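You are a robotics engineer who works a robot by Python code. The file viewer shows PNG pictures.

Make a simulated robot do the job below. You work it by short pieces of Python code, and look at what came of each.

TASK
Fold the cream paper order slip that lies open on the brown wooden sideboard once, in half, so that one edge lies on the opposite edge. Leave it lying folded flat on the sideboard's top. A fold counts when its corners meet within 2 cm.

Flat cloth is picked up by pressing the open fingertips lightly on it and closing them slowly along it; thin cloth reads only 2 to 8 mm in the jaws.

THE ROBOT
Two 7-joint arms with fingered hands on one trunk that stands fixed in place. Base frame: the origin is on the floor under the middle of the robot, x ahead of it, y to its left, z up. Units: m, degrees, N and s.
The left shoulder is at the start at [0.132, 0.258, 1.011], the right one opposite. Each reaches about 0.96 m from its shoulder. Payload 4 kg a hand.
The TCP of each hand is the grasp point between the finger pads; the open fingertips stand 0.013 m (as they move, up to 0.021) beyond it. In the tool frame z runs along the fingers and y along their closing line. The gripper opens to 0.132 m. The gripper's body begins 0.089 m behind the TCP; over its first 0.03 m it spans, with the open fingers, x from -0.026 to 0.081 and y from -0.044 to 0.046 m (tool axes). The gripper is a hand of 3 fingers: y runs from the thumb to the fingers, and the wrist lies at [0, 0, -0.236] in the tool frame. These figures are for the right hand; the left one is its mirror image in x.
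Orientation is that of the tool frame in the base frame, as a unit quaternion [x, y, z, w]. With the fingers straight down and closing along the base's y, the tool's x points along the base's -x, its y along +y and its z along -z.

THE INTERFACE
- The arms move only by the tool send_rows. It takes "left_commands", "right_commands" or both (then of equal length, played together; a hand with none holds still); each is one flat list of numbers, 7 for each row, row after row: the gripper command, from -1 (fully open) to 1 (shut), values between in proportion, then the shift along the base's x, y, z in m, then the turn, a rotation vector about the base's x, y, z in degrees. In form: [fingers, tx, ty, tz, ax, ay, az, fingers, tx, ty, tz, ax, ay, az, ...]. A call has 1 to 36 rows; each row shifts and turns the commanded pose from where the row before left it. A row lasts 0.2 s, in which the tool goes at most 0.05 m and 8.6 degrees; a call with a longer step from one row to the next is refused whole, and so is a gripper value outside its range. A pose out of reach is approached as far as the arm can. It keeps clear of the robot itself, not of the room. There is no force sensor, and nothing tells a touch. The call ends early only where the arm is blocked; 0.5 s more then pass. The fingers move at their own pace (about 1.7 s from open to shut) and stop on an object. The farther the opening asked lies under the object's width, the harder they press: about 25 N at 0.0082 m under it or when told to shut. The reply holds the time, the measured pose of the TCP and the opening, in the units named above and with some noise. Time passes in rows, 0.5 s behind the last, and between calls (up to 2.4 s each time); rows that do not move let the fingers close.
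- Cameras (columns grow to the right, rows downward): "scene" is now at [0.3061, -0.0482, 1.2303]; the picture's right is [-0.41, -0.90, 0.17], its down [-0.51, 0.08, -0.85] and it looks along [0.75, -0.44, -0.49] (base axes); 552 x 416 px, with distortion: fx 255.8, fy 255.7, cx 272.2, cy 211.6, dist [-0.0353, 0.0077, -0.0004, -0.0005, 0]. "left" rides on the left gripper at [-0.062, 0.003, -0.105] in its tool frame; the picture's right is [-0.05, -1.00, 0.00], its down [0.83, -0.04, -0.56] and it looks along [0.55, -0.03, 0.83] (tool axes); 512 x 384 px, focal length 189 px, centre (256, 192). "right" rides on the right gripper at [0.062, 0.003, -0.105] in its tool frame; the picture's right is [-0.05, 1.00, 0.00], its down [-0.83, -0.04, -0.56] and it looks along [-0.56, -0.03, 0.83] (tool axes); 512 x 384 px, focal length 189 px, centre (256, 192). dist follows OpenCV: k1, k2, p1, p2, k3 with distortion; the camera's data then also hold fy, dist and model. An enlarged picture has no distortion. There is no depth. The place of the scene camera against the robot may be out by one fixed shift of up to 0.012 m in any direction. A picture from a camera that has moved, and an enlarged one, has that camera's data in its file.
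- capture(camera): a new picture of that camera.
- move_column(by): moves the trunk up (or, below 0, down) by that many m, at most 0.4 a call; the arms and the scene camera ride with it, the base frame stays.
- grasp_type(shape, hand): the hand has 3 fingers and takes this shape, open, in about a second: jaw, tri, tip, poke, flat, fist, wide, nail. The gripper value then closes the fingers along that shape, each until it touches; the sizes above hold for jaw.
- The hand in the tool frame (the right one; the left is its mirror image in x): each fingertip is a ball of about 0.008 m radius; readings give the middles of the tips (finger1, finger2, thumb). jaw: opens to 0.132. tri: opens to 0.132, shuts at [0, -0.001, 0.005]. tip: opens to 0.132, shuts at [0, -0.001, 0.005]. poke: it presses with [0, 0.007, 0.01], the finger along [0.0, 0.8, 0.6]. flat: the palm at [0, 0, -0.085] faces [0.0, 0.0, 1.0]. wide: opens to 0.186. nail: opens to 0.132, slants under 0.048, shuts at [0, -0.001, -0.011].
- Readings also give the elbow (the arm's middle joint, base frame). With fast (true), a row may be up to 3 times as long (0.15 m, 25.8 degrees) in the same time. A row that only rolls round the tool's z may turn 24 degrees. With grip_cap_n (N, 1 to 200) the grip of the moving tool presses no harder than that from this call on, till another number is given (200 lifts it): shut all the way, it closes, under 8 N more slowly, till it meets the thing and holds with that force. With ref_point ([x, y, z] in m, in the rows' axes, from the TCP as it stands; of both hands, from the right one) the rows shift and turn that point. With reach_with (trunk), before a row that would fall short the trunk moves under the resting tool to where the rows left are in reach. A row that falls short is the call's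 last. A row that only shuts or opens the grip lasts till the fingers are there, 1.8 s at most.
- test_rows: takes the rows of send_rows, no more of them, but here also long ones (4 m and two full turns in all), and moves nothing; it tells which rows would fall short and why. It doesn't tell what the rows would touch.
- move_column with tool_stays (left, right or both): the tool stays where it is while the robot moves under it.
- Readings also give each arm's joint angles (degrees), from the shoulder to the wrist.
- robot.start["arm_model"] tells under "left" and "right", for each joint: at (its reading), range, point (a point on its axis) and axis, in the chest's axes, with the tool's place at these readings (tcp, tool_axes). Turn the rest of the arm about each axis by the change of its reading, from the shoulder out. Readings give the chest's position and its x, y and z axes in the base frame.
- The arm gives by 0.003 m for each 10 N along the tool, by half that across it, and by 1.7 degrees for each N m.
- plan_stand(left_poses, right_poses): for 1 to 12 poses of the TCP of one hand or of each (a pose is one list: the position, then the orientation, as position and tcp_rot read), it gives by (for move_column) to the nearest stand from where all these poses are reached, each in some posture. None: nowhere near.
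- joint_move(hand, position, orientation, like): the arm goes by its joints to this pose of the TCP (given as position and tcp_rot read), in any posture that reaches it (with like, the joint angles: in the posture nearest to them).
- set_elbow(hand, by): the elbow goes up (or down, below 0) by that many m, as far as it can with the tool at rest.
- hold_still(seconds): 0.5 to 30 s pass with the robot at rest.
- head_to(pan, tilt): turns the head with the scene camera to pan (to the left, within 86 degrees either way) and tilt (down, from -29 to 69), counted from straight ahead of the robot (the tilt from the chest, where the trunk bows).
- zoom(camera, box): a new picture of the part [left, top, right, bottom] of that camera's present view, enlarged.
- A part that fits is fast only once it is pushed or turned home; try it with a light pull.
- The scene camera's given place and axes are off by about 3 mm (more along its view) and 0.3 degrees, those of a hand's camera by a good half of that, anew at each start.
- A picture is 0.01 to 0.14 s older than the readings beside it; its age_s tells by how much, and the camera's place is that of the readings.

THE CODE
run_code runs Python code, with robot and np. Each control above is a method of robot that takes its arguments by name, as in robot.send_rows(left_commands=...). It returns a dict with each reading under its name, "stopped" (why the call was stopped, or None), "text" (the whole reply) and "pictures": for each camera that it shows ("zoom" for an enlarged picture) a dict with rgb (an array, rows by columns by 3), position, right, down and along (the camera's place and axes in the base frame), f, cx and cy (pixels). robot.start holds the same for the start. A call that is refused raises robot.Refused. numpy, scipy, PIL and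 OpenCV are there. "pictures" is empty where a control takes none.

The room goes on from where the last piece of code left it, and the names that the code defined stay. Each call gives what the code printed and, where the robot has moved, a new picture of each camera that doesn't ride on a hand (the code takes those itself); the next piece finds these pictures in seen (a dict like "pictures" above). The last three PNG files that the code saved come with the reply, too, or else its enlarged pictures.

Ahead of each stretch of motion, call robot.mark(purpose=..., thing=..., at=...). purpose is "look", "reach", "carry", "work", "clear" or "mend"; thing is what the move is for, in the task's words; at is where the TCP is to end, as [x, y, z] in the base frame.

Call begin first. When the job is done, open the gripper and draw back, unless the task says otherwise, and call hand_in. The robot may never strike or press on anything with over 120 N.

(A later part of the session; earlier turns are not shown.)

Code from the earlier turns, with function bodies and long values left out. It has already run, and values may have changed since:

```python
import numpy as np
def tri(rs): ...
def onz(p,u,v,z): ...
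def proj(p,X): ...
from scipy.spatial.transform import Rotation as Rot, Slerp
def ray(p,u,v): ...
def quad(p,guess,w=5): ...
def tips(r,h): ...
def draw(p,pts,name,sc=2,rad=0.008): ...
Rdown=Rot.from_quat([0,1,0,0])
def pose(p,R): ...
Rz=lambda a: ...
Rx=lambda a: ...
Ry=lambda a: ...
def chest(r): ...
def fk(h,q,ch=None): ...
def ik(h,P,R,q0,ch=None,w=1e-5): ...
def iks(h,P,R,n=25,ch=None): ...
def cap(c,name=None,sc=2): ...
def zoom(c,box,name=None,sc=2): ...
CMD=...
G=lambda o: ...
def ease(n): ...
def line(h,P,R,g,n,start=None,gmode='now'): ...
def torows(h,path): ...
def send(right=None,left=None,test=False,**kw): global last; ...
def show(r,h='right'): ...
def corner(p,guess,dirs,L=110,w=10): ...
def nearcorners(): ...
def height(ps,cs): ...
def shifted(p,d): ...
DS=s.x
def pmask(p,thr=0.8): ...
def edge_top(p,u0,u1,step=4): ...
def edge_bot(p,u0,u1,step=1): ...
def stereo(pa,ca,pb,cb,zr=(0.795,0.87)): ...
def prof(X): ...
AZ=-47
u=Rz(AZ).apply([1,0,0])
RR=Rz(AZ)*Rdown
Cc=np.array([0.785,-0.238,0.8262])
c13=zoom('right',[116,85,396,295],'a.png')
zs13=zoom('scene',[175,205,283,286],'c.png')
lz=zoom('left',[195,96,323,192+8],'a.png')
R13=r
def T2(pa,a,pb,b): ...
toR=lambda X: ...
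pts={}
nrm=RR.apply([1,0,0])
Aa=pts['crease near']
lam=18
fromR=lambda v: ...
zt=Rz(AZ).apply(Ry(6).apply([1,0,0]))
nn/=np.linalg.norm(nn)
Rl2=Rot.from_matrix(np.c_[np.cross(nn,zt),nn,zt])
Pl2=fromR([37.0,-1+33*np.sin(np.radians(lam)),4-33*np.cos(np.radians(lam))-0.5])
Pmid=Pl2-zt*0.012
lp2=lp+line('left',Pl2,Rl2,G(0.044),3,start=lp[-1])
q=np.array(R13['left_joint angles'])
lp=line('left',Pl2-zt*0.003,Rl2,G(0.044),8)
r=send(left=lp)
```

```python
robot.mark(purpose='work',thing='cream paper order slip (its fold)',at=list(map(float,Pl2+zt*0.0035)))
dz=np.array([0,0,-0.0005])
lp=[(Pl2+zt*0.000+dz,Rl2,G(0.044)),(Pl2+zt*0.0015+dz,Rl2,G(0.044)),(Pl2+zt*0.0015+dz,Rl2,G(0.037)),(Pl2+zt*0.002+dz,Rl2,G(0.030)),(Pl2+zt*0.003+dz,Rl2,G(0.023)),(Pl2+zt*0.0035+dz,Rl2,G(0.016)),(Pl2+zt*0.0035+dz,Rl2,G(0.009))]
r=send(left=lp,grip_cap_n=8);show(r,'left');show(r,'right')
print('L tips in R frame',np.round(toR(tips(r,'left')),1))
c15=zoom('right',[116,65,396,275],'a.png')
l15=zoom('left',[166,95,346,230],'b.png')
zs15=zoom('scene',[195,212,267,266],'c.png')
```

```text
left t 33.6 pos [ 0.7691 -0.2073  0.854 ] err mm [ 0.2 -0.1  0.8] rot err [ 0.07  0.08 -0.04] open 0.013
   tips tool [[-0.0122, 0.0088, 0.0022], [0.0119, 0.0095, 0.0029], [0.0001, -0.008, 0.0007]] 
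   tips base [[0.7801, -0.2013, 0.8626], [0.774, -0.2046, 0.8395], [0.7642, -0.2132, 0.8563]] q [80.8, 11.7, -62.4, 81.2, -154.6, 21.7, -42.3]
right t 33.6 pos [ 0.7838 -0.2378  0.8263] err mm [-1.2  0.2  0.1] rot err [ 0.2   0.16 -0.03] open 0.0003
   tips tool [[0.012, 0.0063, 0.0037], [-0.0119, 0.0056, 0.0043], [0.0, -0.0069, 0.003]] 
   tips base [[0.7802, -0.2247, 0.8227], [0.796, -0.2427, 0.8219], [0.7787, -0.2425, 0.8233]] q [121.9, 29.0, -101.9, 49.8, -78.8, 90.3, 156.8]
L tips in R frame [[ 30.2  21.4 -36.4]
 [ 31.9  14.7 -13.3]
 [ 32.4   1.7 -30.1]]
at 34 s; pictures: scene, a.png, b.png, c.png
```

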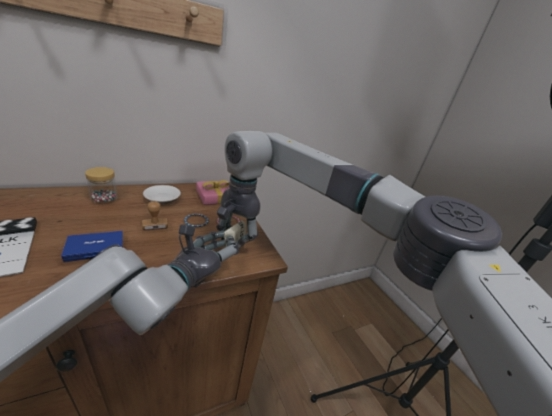

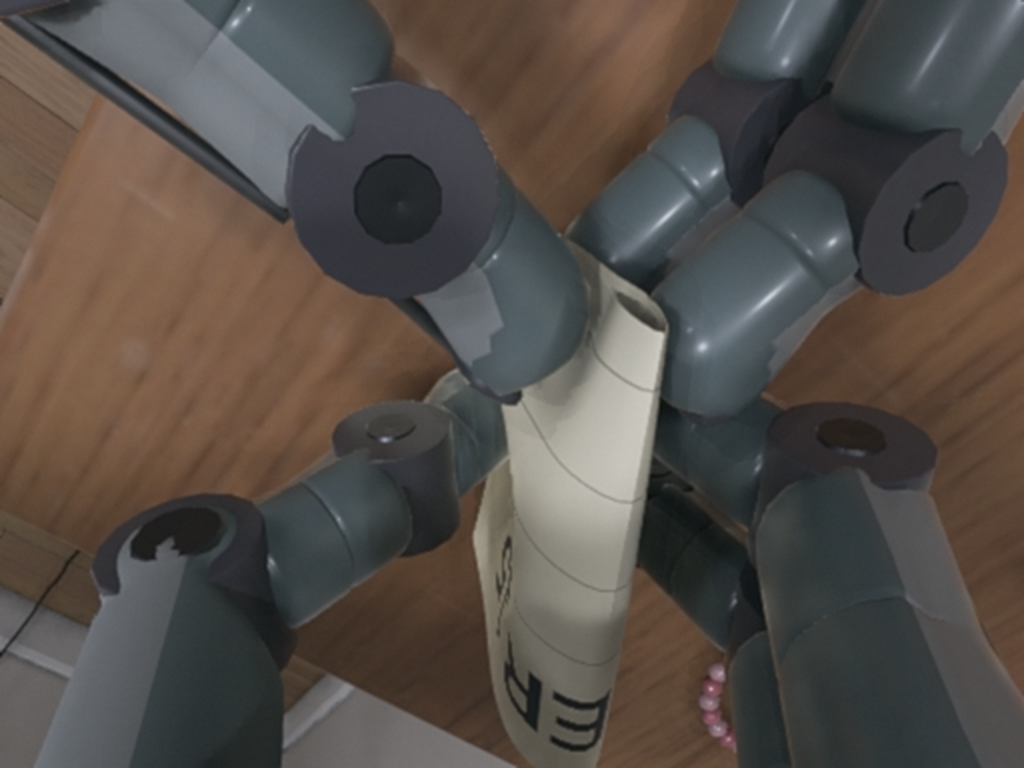

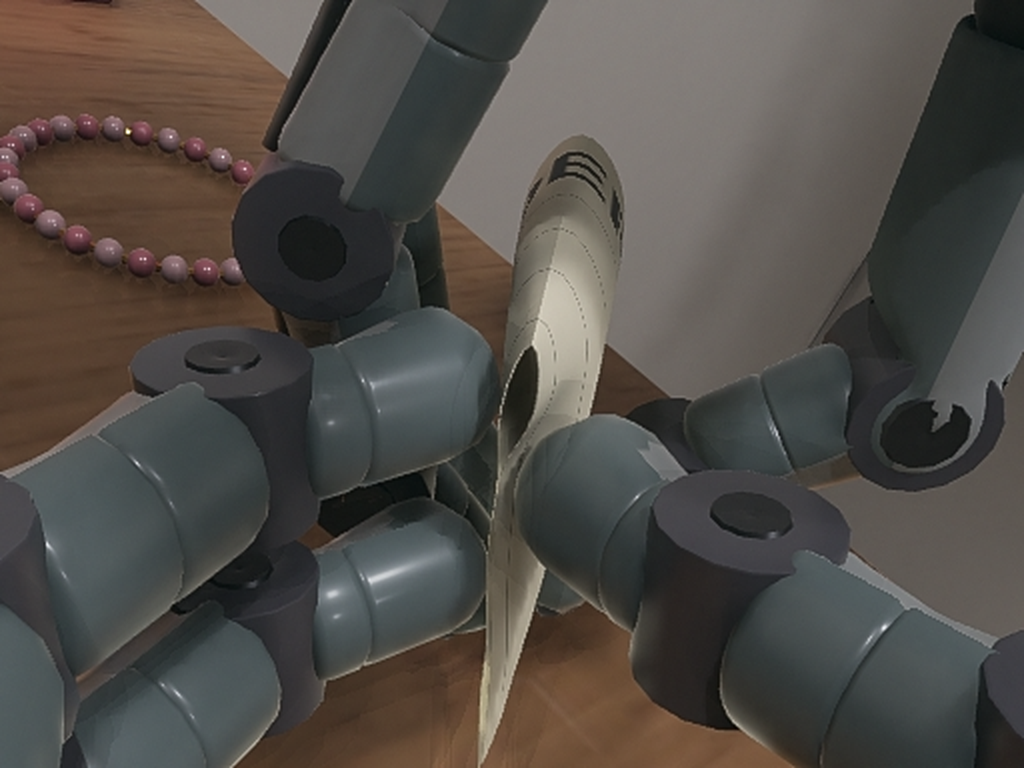

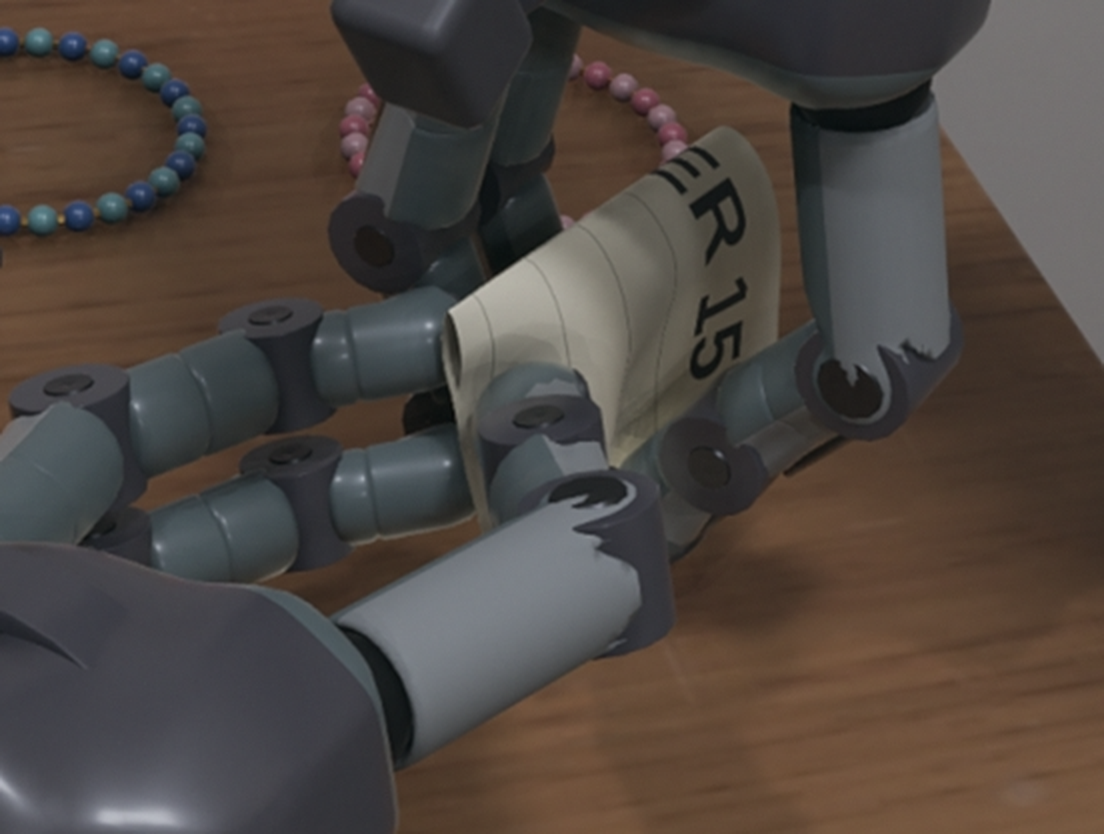

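```python
Pup=Cc+u*0.022+np.array([0,0,0.078])
robot.mark(purpose='clear',thing='cream paper order slip',at=list(map(float,Pup)))
rp=[(Cc,RR,G(0.02)),(Cc+u*0.002,RR,G(0.04)),(Cc+u*0.007+[0,0,0.002],RR,G(0.052))]
for s,t in zip([.08,.25,.5,.75,.93,1],[.3,.55,.75,.9,1,1]):
    rp.append((Cc+u*(0.007+0.015*t)+np.array([0,0,0.002+0.076*s]),RR,G(0.052)))
r=send(right=rp,grip_cap_n=10);show(r,'left');show(r,'right')
c16=zoom('right',[136,20,376,200],'a.png')
l16=zoom('left',[166,95,346,230],'b.png')
zs16=zoom('scene',[195,212,267,266],'c.png')
```

```text
left t 36.3 pos [ 0.7691 -0.2072  0.8538] err mm [0.2 0.  0.6] rot err [ 0.07  0.08 -0.04] open 0.0063
   tips tool [[-0.0116, 0.0102, 0.0055], [0.0121, 0.0106, 0.005], [-0.0007, -0.0096, 0.0034]] 
   tips base [[0.7831, -0.2028, 0.8611], [0.7761, -0.2054, 0.8386], [0.7651, -0.216, 0.857]] q [80.8, 11.8, -62.4, 81.2, -154.6, 21.7, -42.3]
right t 36.3 pos [ 0.8    -0.2545  0.9055] err mm [-0.  -0.4  1.3] rot err [-0.01  0.26  0.08] open 0.0516
   tips tool [[0.0119, 0.0342, 0.0047], [-0.0125, 0.0338, 0.0046], [-0.0009, -0.0344, 0.0042]] 
   tips base [[0.8168, -0.2225, 0.9007], [0.8332, -0.2405, 0.9007], [0.7755, -0.2787, 0.9014]] q [126.8, 24.9, -100.7, 38.9, -78.2, 97.8, 150.5]
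at 36 s; pictures: scene, a.png, b.png, c.png
```

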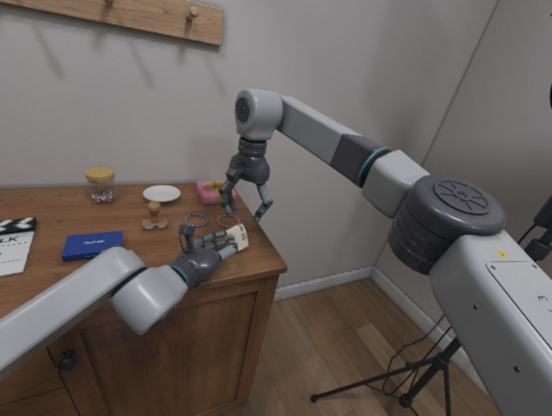

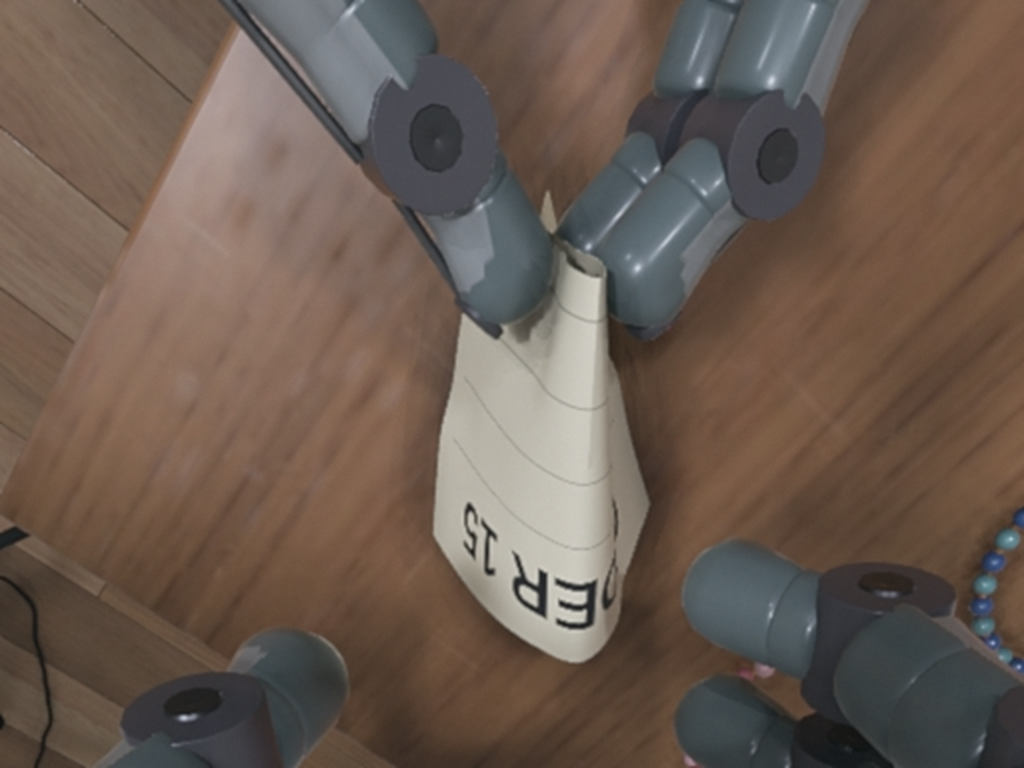

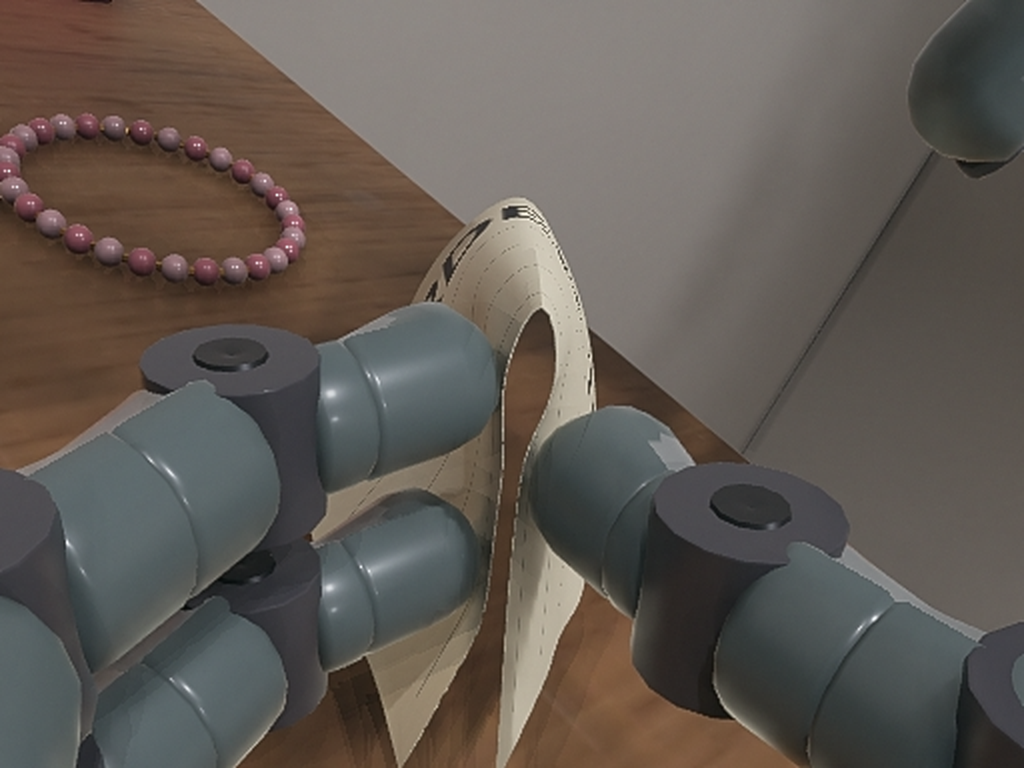

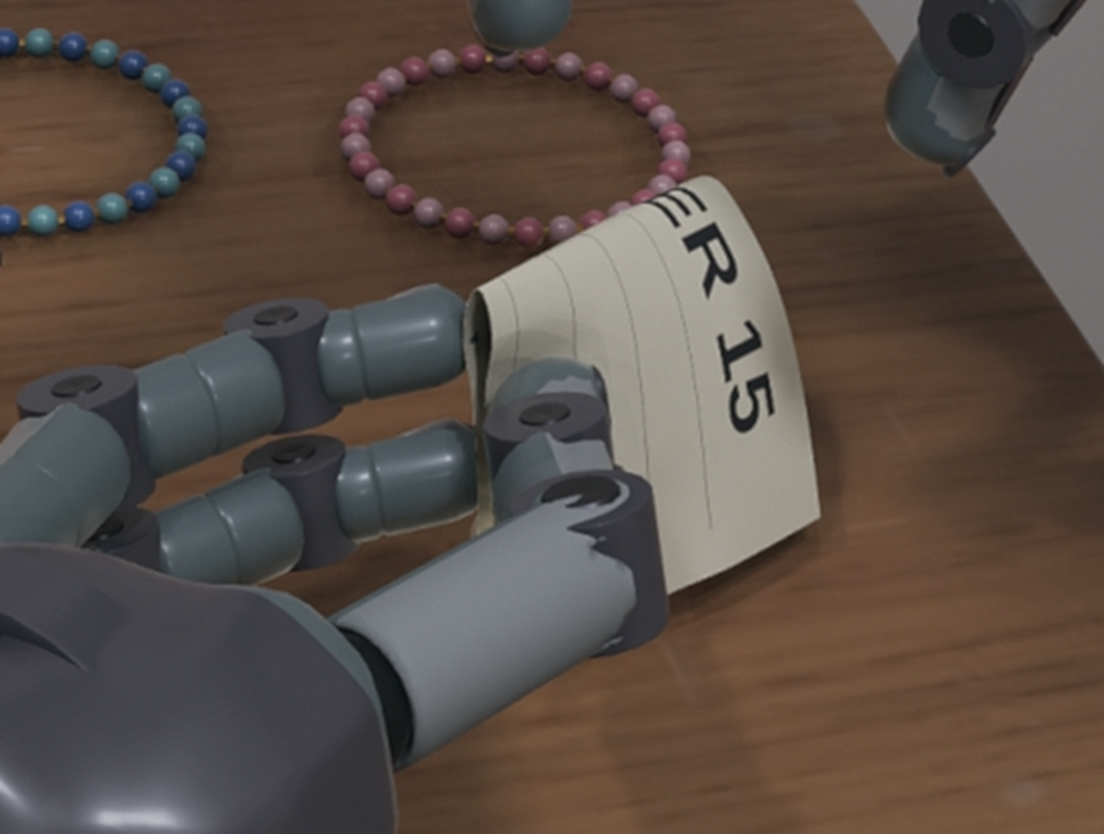

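```python
zq=shifted(zs16,DS)
for n,a,b in[('far corner R',(433,533),(820,517)),('far apex',(578,661),(706,177)),('near apex',(603,276),(479,289))]:
    X,e=T2(c16,a,zq,b);print(n,X,e,np.round(toR(X),1))
X,e=T2(c16,(603,276),l16,(541,309));print('near apex',X,e,np.round(toR(X),1))
X,e=T2(c16,(578,661),l16,(521,199));print('far apex',X,e,np.round(toR(X),1))
print('far corner L on z .803',onz(c16,650/2,505/2,.803),np.round(toR(onz(c16,650/2,505/2,.803)),1))
lf=cap('left','a.png');lz2=zoom('left',[196,170,316,260],'b.png')
R16=r
```

```text
far corner R [ 0.7902 -0.2761  0.8057] [0.0004, 0.0004] [-31.4 -22.2  20.5]
far apex [ 0.8243 -0.2618  0.855 ] [0.0001, 0.0001] [-44.2  12.5 -28.8]
near apex [ 0.7755 -0.2062  0.8734] [0.0008, 0.0008] [ 29.7  14.7 -47.2]
near apex [ 0.7753 -0.2058  0.8732] [0.0006, 0.0006] [ 30.2  14.9 -47. ]
far apex [ 0.8239 -0.2616  0.8557] [0.0002, 0.0002] [-43.8  12.4 -29.5]
far corner L on z .803 [ 0.8294 -0.2344  0.803 ] [-27.6  34.9  23.2]
at 36 s; pictures: a.png, b.png
```

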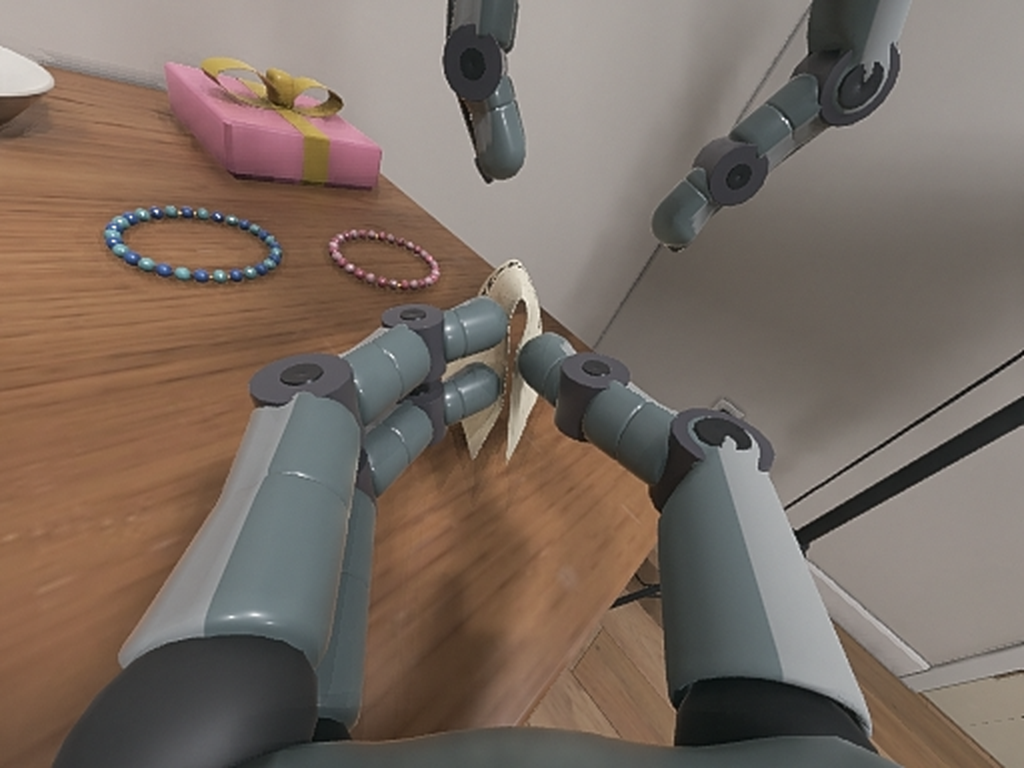

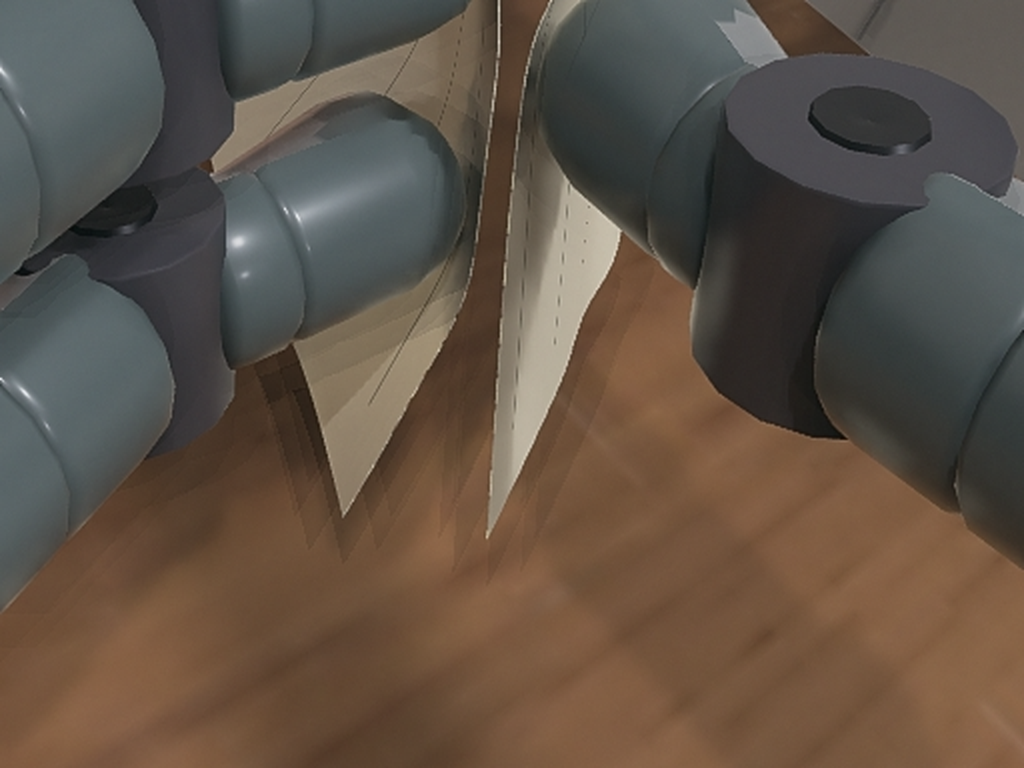

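```python
def Lrot(az,pitch,rho):
    z=Rz(az).apply(Ry(pitch).apply([1,0,0]));y0=Rz(az).apply([0,1,0]);x0=np.cross(y0,z)
    y=y0*np.cos(np.radians(rho))+x0*np.sin(np.radians(rho))
    return Rot.from_matrix(np.c_[np.cross(y,z),y,z])
print((Lrot(AZ,6,18)*CMD['left'][1].inv()).as_rotvec(degrees=True))
# hull points of the left hand (tool frame, mm) with radii
hull=[((sx*21,27,-12.4),8.5) for sx in(-1,1)]+[((sx*23,39.5,-43),9.5) for sx in(-1,1)]+[((sx*12,10,5),9.5) for sx in(-1,1)]+[((sx*28,46,-95),0) for sx in(-1,1)]+[((-81,sy*20,-105),0) for sy in(-1,1)]
def low(P,R):
    yz=np.hypot(*R.inv().apply([0,0,1])[1:])
    return min((P+R.apply(np.array(c)/1000))[2]-rr/1000*yz for c,rr in hull)
Pl0=CMD['left'][0].copy();Pl3=np.array([0.758,-0.194,0.838])
cornerT=CMD['left'][1].inv().apply(np.array([0.8294,-0.2344,0.803])-Pl0)
lp=[]
for s in ease(13):
    R=Lrot(AZ,6+14*s**2,18+72*s);P=Pl0+(Pl3-Pl0)*s;P[2]=Pl0[2]+(Pl3[2]-Pl0[2])*s**3+0.006*np.sin(np.pi*s)
    lp.append((P,R,G(0.0045)));print(round(s,2),P,round(low(P,R),4),'corner z',round((P+R.apply(cornerT))[2],4))
rp=line('right',np.array([0.798,-0.228,0.905]),RR,1,13)
print(send(right=rp,left=lp,test=True)['text'])
```

```text
[-0.0626  0.0671  0.0096]
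0.02 [ 0.7687 -0.207   0.8535] 0.8202 corner z 0.8027
0.06 [ 0.7682 -0.2064  0.8544] 0.819 corner z 0.8022
0.14 [ 0.7674 -0.2054  0.8557] 0.8173 corner z 0.8014
0.23 [ 0.7664 -0.2042  0.857 ] 0.8156 corner z 0.8005
0.33 [ 0.7653 -0.2029  0.8578] 0.814 corner z 0.7994
0.44 [ 0.7641 -0.2014  0.8578] 0.8125 corner z 0.7978
0.56 [ 0.7628 -0.1998  0.8565] 0.8111 corner z 0.7956
0.67 [ 0.7616 -0.1984  0.8538] 0.8098 corner z 0.7927
0.77 [ 0.7605 -0.197   0.8501] 0.8086 corner z 0.7893
0.86 [ 0.7595 -0.1958  0.8458] 0.8076 corner z 0.7859
0.94 [ 0.7587 -0.1948  0.8419] 0.8068 corner z 0.7828
0.98 [ 0.7582 -0.1942  0.8391] 0.8063 corner z 0.7806
1.0 [ 0.758 -0.194  0.838] 0.8061 corner z 0.7798
every row is in reach
left fingertips at the last pose, as now bent (base frame): [[0.767, -0.186, 0.828], [0.749, -0.202, 0.827], [0.761, -0.198, 0.847]]
right fingertips at the last pose, as now bent (base frame): [[0.815, -0.196, 0.9], [0.831, -0.214, 0.9], [0.773, -0.252, 0.901]]
at 36 s; pictures: scene
```

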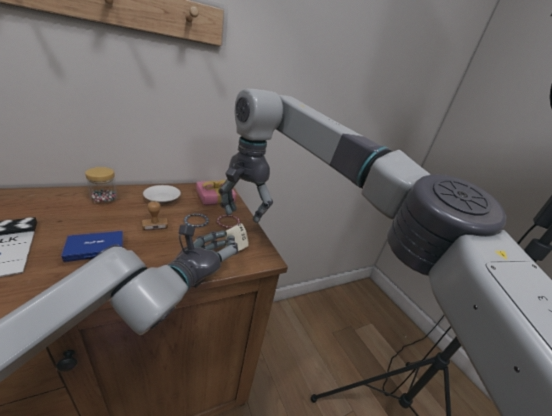

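```python
robot.mark(purpose='carry',thing='cream paper order slip',at=list(map(float,Pl3)))
n=16;lp=[]
sm=lambda t:(lambda t:t*t*(3-2*t))(np.clip(t,0,1))
for i in range(1,n+1):
    t=i/n;s=sm(t/0.82);w=sm((t-0.55)/0.45)
    R=Lrot(AZ,6+14*w,18+72*s);P=Pl0+(Pl3-Pl0)*sm(t);P[2]=Pl0[2]+0.006*sm(t/0.25)*(1-w)+(Pl3[2]-Pl0[2])*w
    lp.append((P,R,G(0.0045)));print(round(18+72*s),P,round(low(P,R),4),'corner z',round((P+R.apply(cornerT))[2],4))
rp=line('right',np.array([0.800,-0.232,0.900]),RR,1,n)
tt=send(right=rp,left=lp,test=True)['text'];print(tt)
if tt.startswith('every'):
    r=send(right=rp,left=lp);show(r,'left');show(r,'right')
    c17=zoom('right',[136,20,376,200],'a.png')
    l17=zoom('left',[146,90,366,255],'b.png')
    zs17=zoom('scene',[185,212,269,275],'c.png')
```

```text
19 [ 0.7687 -0.2071  0.8542] 0.8209 corner z 0.8034
23 [ 0.7684 -0.2066  0.8562] 0.8208 corner z 0.8041
28 [ 0.7679 -0.206   0.8583] 0.8198 corner z 0.8044
34 [ 0.7672 -0.2051  0.8592] 0.8174 corner z 0.8036
41 [ 0.7663 -0.2041  0.8592] 0.8143 corner z 0.8024
49 [ 0.7654 -0.203   0.8592] 0.8118 corner z 0.802
58 [ 0.7644 -0.2018  0.8592] 0.8102 corner z 0.8026
66 [ 0.7634 -0.2006  0.8592] 0.8098 corner z 0.8043
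73 [ 0.7624 -0.1994  0.8592] 0.8104 corner z 0.8065
80 [ 0.7614 -0.1982  0.8576] 0.8109 corner z 0.8066
85 [ 0.7605 -0.1971  0.8545] 0.811 corner z 0.8039
89 [ 0.7597 -0.1961  0.8504] 0.8105 corner z 0.7989
90 [ 0.759  -0.1952  0.846 ] 0.8092 corner z 0.7925
90 [ 0.7585 -0.1946  0.842 ] 0.8076 corner z 0.7861
90 [ 0.7581 -0.1941  0.8391] 0.8065 corner z 0.7816
90 [ 0.758 -0.194  0.838] 0.8061 corner z 0.7798
every row is in reach
left fingertips at the last pose, as now bent (base frame): [[0.767, -0.186, 0.828], [0.749, -0.202, 0.827], [0.762, -0.198, 0.847]]
right fingertips at the last pose, as now bent (base frame): [[0.817, -0.2, 0.895], [0.833, -0.218, 0.895], [0.774, -0.256, 0.896]]
left t 39.9 pos [ 0.7587 -0.1931  0.8373] err mm [ 0.7  0.9 -0.7] rot err [0.33 0.   0.21] open 0.0021
   tips tool [[-0.0116, 0.0085, 0.0049], [0.0118, 0.0096, 0.005], [0.0, -0.0084, 0.003]] 
   tips base [[0.7683, -0.1863, 0.8277], [0.7511, -0.2021, 0.8265], [0.7626, -0.1973, 0.8441]] q [64.9, 0.2, -37.9, 82.7, -146.7, 46.1, -5.5]
right t 39.9 pos [ 0.8009 -0.2312  0.899 ] err mm [ 0.9  0.8 -1. ] rot err [ 0.09  0.21 -0.03] open 0.0
   tips tool [[0.0119, 0.0036, 0.0036], [-0.012, 0.003, 0.0055], [0.0003, -0.0032, 0.0024]] 
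   tips base [[0.7954, -0.22, 0.8954], [0.8113, -0.2379, 0.8935], [0.7983, -0.2332, 0.8966]] q [126.4, 23.0, -100.4, 38.9, -78.1, 97.4, 152.4]
at 40 s; pictures: scene, a.png, b.png, c.png
```

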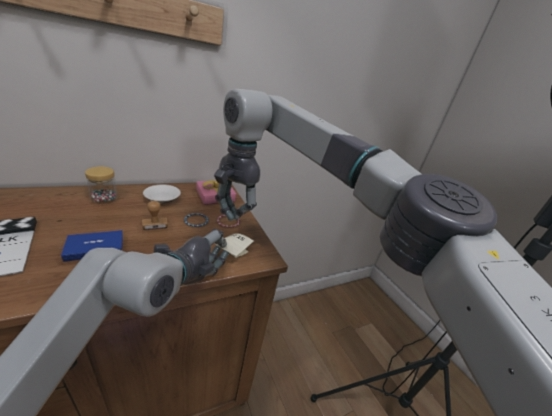

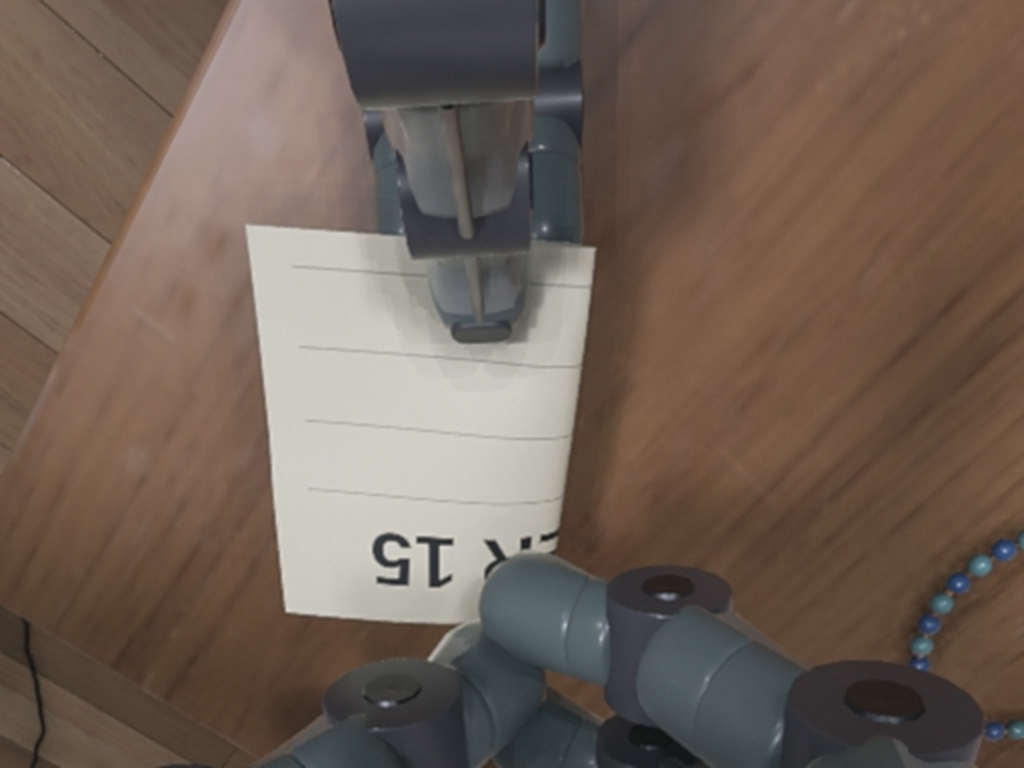

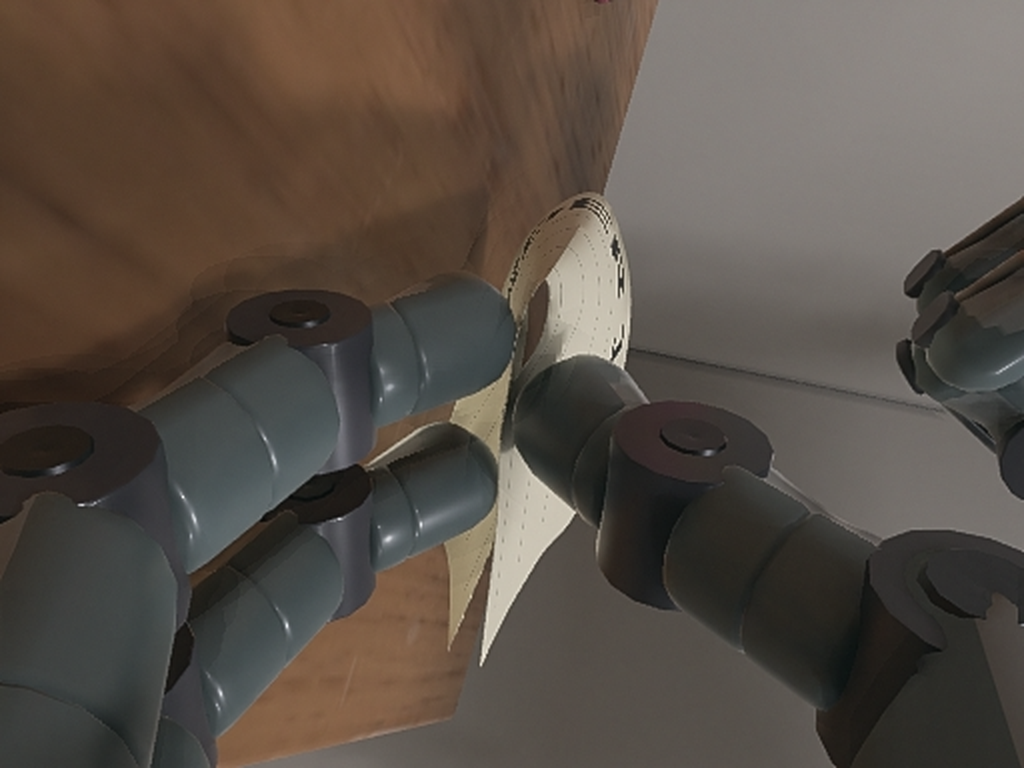

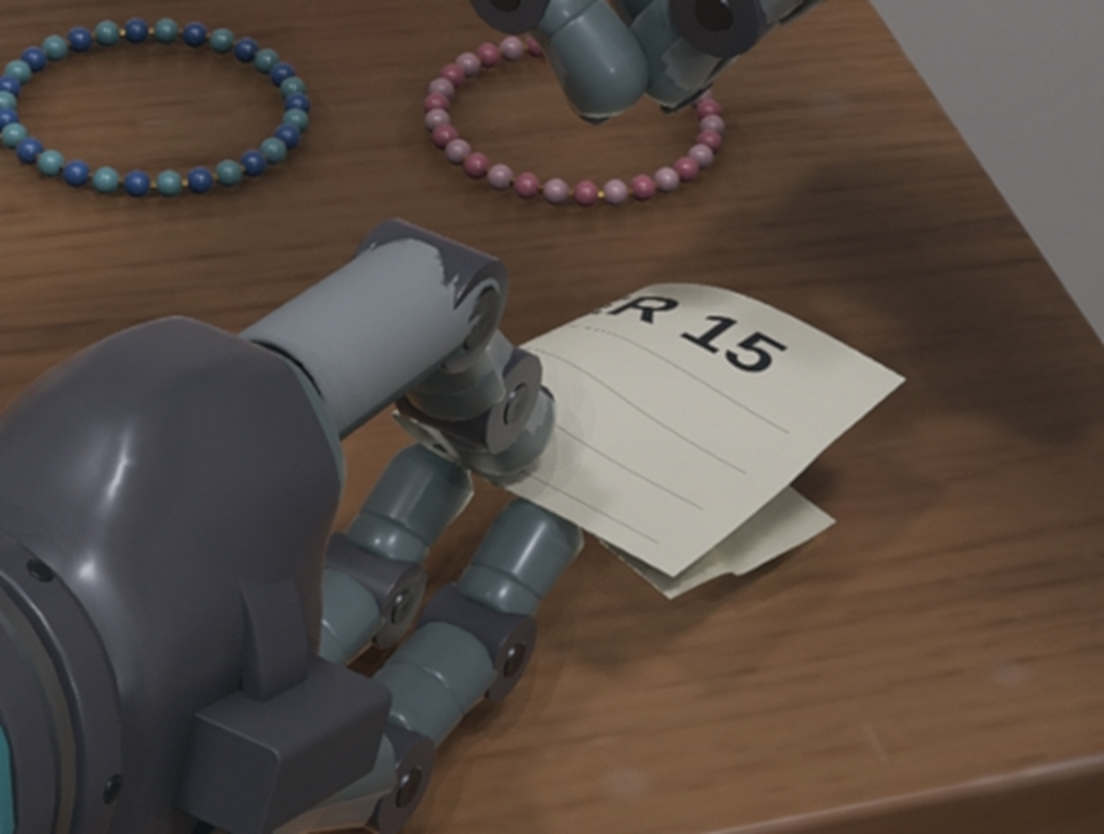

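```python
Pl4=Pl3-u*0.080+np.array([0,0.015,0.035]);Rl4=Lrot(AZ,26,90)
robot.mark(purpose='clear',thing='cream paper order slip',at=list(map(float,Pl4)))
R3=CMD['left'][1]
lp=[(Pl3+np.array([0,0,0.0015]),R3,G(0.010)),(Pl3-u*0.002+np.array([0,0,0.004]),R3,G(0.016)),(Pl3-u*0.007+np.array([0,0,0.006]),R3,G(0.022))]
for s in[.1,.25,.45,.67,.85,.96,1]:
    P=lp[2][0]+(Pl4-lp[2][0])*s;P[1]-=0.015*s*(1-s)
    lp.append((P,Lrot(AZ,20+6*s,90),G(0.022)))
tt=send(left=lp,test=True)['text'];print(tt)
if tt.startswith('every'):
    r=send(left=lp);show(r,'left');show(r,'right')
    c18=zoom('right',[136,20,376,200],'a.png')
    l18=zoom('left',[146,90,366,255],'b.png')
    zs18=zoom('scene',[195,217,267,271],'c.png')
```

```text
every row is in reach
left fingertips at the last pose, as now bent (base frame): [[0.712, -0.112, 0.865], [0.694, -0.128, 0.863], [0.707, -0.124, 0.88]]
left t 42.2 pos [ 0.7015 -0.1184  0.8741] err mm [-1.9  2.1  1.1] rot err [ 0.22 -0.29  0.26] open 0.0212
   tips tool [[-0.0118, 0.0191, 0.0048], [0.0117, 0.0186, 0.0049], [0.0002, -0.0207, 0.0036]] 
   tips base [[0.7074, -0.1073, 0.8549], [0.6905, -0.1236, 0.8552], [0.7097, -0.1276, 0.8911]] q [63.1, 9.7, -34.8, 101.9, -143.8, 63.4, 0.5]
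right t 42.2 pos [ 0.8009 -0.231   0.8991] err mm [ 0.9  1.  -0.9] rot err [ 0.09  0.21 -0.03] open 0.0
   tips tool [[0.0119, 0.0036, 0.0036], [-0.012, 0.003, 0.0055], [0.0003, -0.0032, 0.0024]] 
   tips base [[0.7954, -0.2198, 0.8955], [0.8113, -0.2377, 0.8936], [0.7983, -0.233, 0.8967]] q [126.4, 23.0, -100.4, 38.8, -78.1, 97.4, 152.3]
at 42 s; pictures: scene, a.png, b.png, c.png
```

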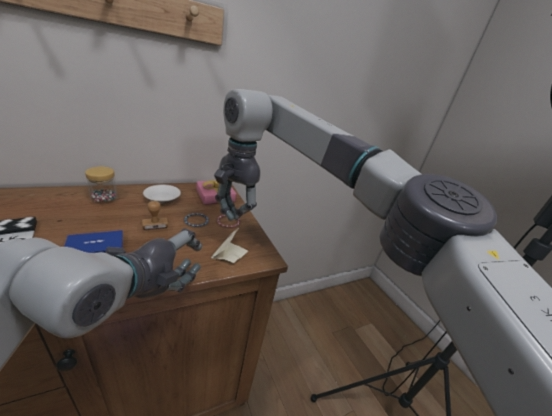

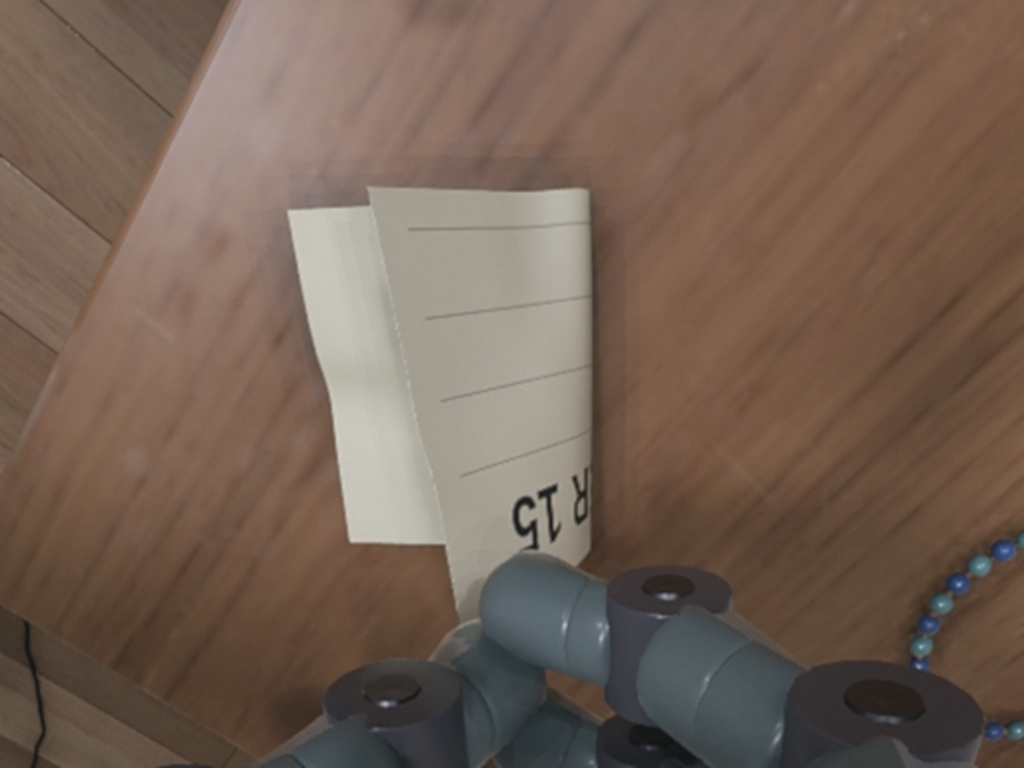

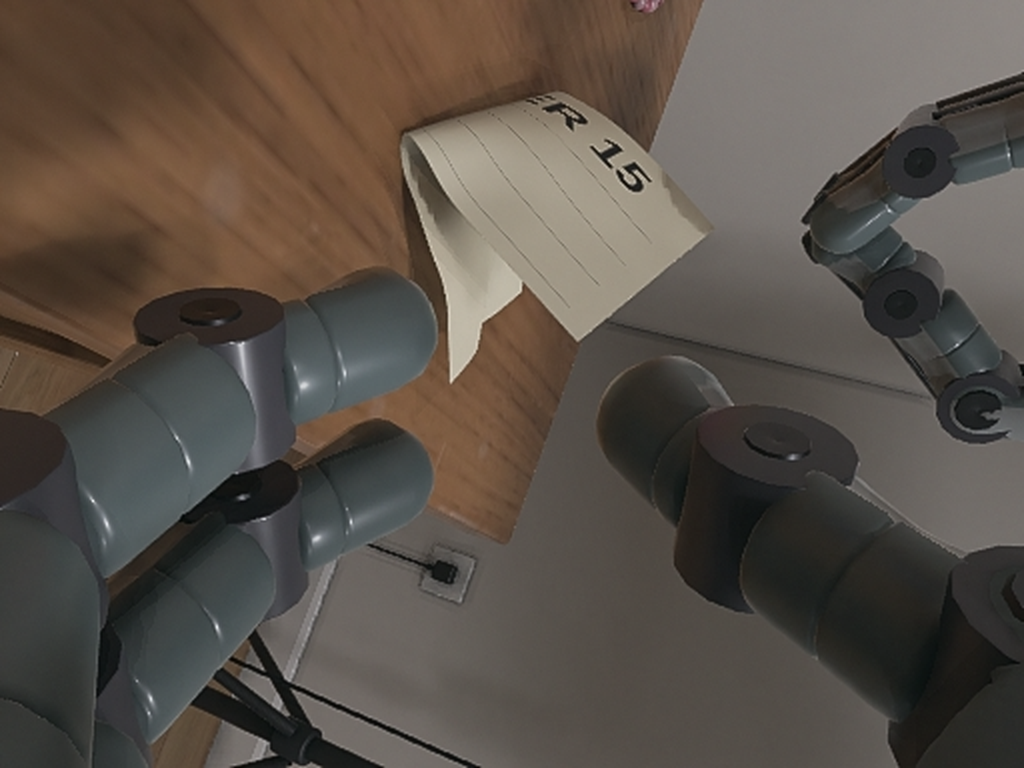

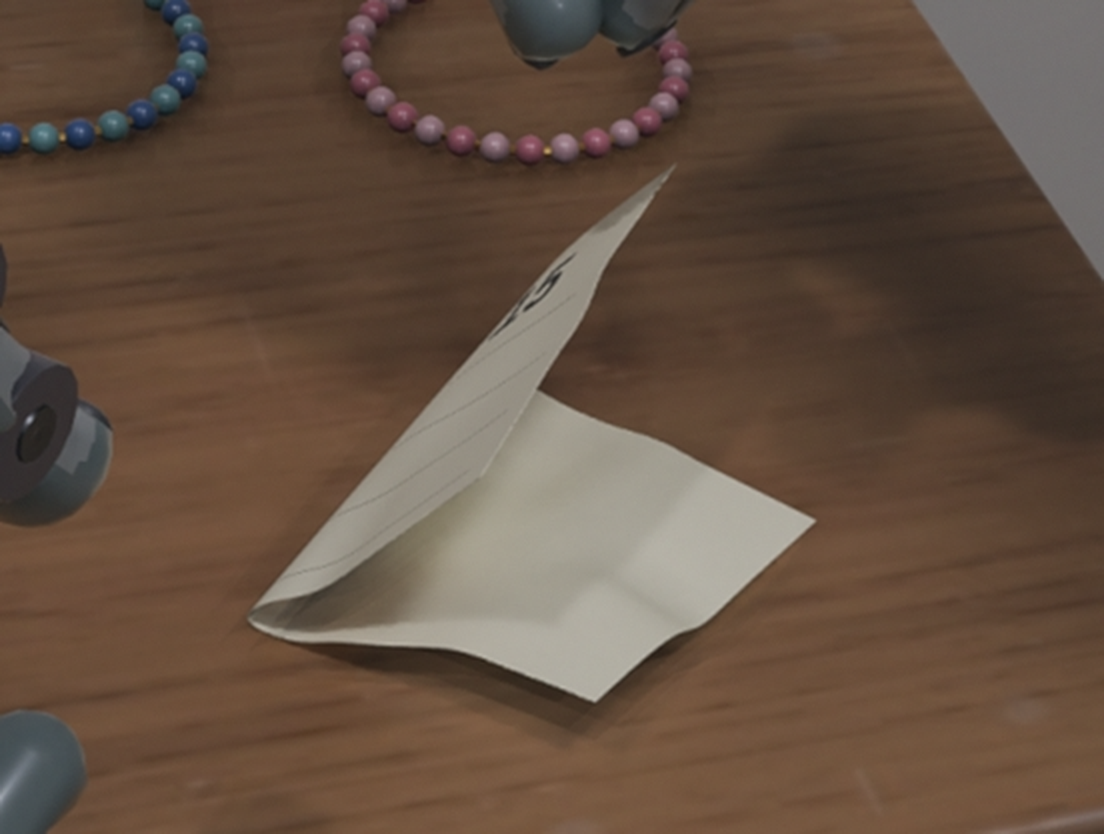

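```python
zq=shifted(zs18,DS)
def T3(*pa): 
    return tri([ray(p,a[0]/2-.25,a[1]/2-.25) for p,a in pa])
M={}
for n,pa in dict(fold_near=[(c18,(589,189)),(zq,(249,619)),(l18,(403,133))],top_near=[(c18,(368,186)),(zq,(481,477)),(l18,(579,341))],bot_near=[(c18,(288,210)),(zq,(597,702)),(l18,(451,383))],bot_far=[(c18,(350,542)),(zq,(816,521))],top_far=[(zq,(676,164)),(l18,(714,229))],kink_near=[(zq,(450,648)),(l18,(446,297))]).items():
    X,e=T3(*pa);M[n]=X;print(n,X,e,np.round(toR(X),1))
for z in(0.802,0.806,0.81):
    X=onz(c18,591/2,553/2,z);print('fold far',X,np.round(toR(X),1),np.linalg.norm(X-M['fold_near']))
print(np.linalg.norm(M['top_near']-M['fold_near']),np.linalg.norm(M['bot_near']-M['fold_near']))
l18b=zoom('left',[220,100,300,160],'a.png')
```

```text
fold_near [ 0.7723 -0.1741  0.8007] [0.0004, 0.0005, 0.0005] [55.4 34.3 25.5]
top_near [ 0.7418 -0.1991  0.8498] [0.0008, 0.0008, 0.0007] [ 57.9  -5.1 -23.6]
bot_near [ 0.7275 -0.2159  0.8141] [0.0009, 0.0004, 0.0006] [ 55.3 -27.   12.1]
bot_far [ 0.7767 -0.2711  0.7987] [0.0003, 0.0003] [-18.6 -28.6  27.5]
top_far [ 0.7985 -0.2468  0.8613] [0.0008, 0.0008] [-15.6   3.8 -35.1]
kink_near [ 0.7443 -0.1982  0.8136] [0.0001, 0.0001] [56.9 -2.6 12.6]
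fold far [ 0.8265 -0.2312  0.802 ] [-23.3  35.   24.2] 0.07877276173553074
fold far [ 0.8253 -0.2303  0.806 ] [-21.8  34.7  20.2] 0.07739247476941964
fold far [ 0.824  -0.2293  0.81  ] [-20.2  34.4  16.2] 0.07623028142347532
0.06301538274662286 0.06271612091748587
at 42 s; pictures: a.png
```

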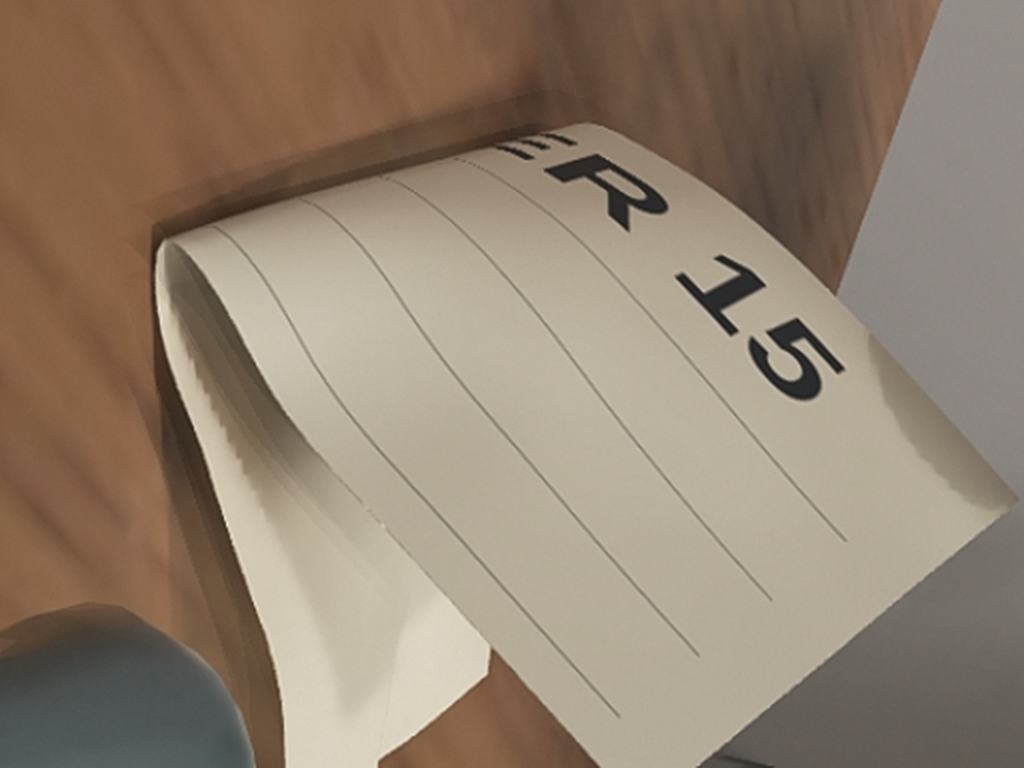

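```python
W=lambda x,y,h:fromR([x,y,26.2-h])   # R-frame x,y in mm; h = mm over z 0.800
RP=Rz(AZ)*Rx(-2)*Rdown
from scipy.interpolate import CubicSpline,PchipInterpolator
def spline(h,wps,ts,R,g):
    P0,R0,_=CMD[h];cs=PchipInterpolator([0]+list(ts),np.array([P0]+list(wps)));rv=(R*R0.inv()).as_rotvec();n=ts[-1]
    return [(cs(i),Rot.from_rotvec(rv*min(1,i/ts[0]))*R0,g) for i in range(1,n+1)]
robot.mark(purpose='work',thing='cream paper order slip (crease)',at=list(map(float,W(35,12,15))))
rp=spline('right',[W(28,34,72),W(35,31,54),W(35,23,42),W(35,17,30)],[4,6,8,11],RP,G(0.0185))
tt=send(right=rp,test=True)['text'];print(tt)
if tt.startswith('every'):
    r=send(right=rp);show(r,'right');print(np.round(toR(tips(r,'right')),1))
    c19=zoom('right',[146,70,366,235],'a.png')
    l19=zoom('left',[206,85,326,175],'b.png')
    zs19=zoom('scene',[195,217,267,271],'c.png')
```

```text
every row is in reach
right fingertips at the last pose, as now bent (base frame): [[0.767, -0.19, 0.826], [0.784, -0.208, 0.825], [0.77, -0.204, 0.827]]
right t 44.8 pos [ 0.7727 -0.2009  0.8298] err mm [-0.9 -0.1 -0.2] rot err [ 0.17 -0.19  0.08] open 0.0183
   tips tool [[0.0123, 0.0167, 0.0059], [-0.012, 0.0171, 0.0047], [-0.0002, -0.018, 0.0035]] 
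   tips base [[0.7764, -0.1806, 0.8234], [0.7933, -0.1981, 0.8246], [0.7596, -0.2134, 0.8269]] q [122.1, 26.1, -101.0, 51.3, -79.6, 92.3, 161.3]
[[47.8 32.8  2.8]
 [23.5 33.3  1.6]
 [35.3 -1.8 -0.7]]
at 45 s; pictures: scene, a.png, b.png, c.png
```

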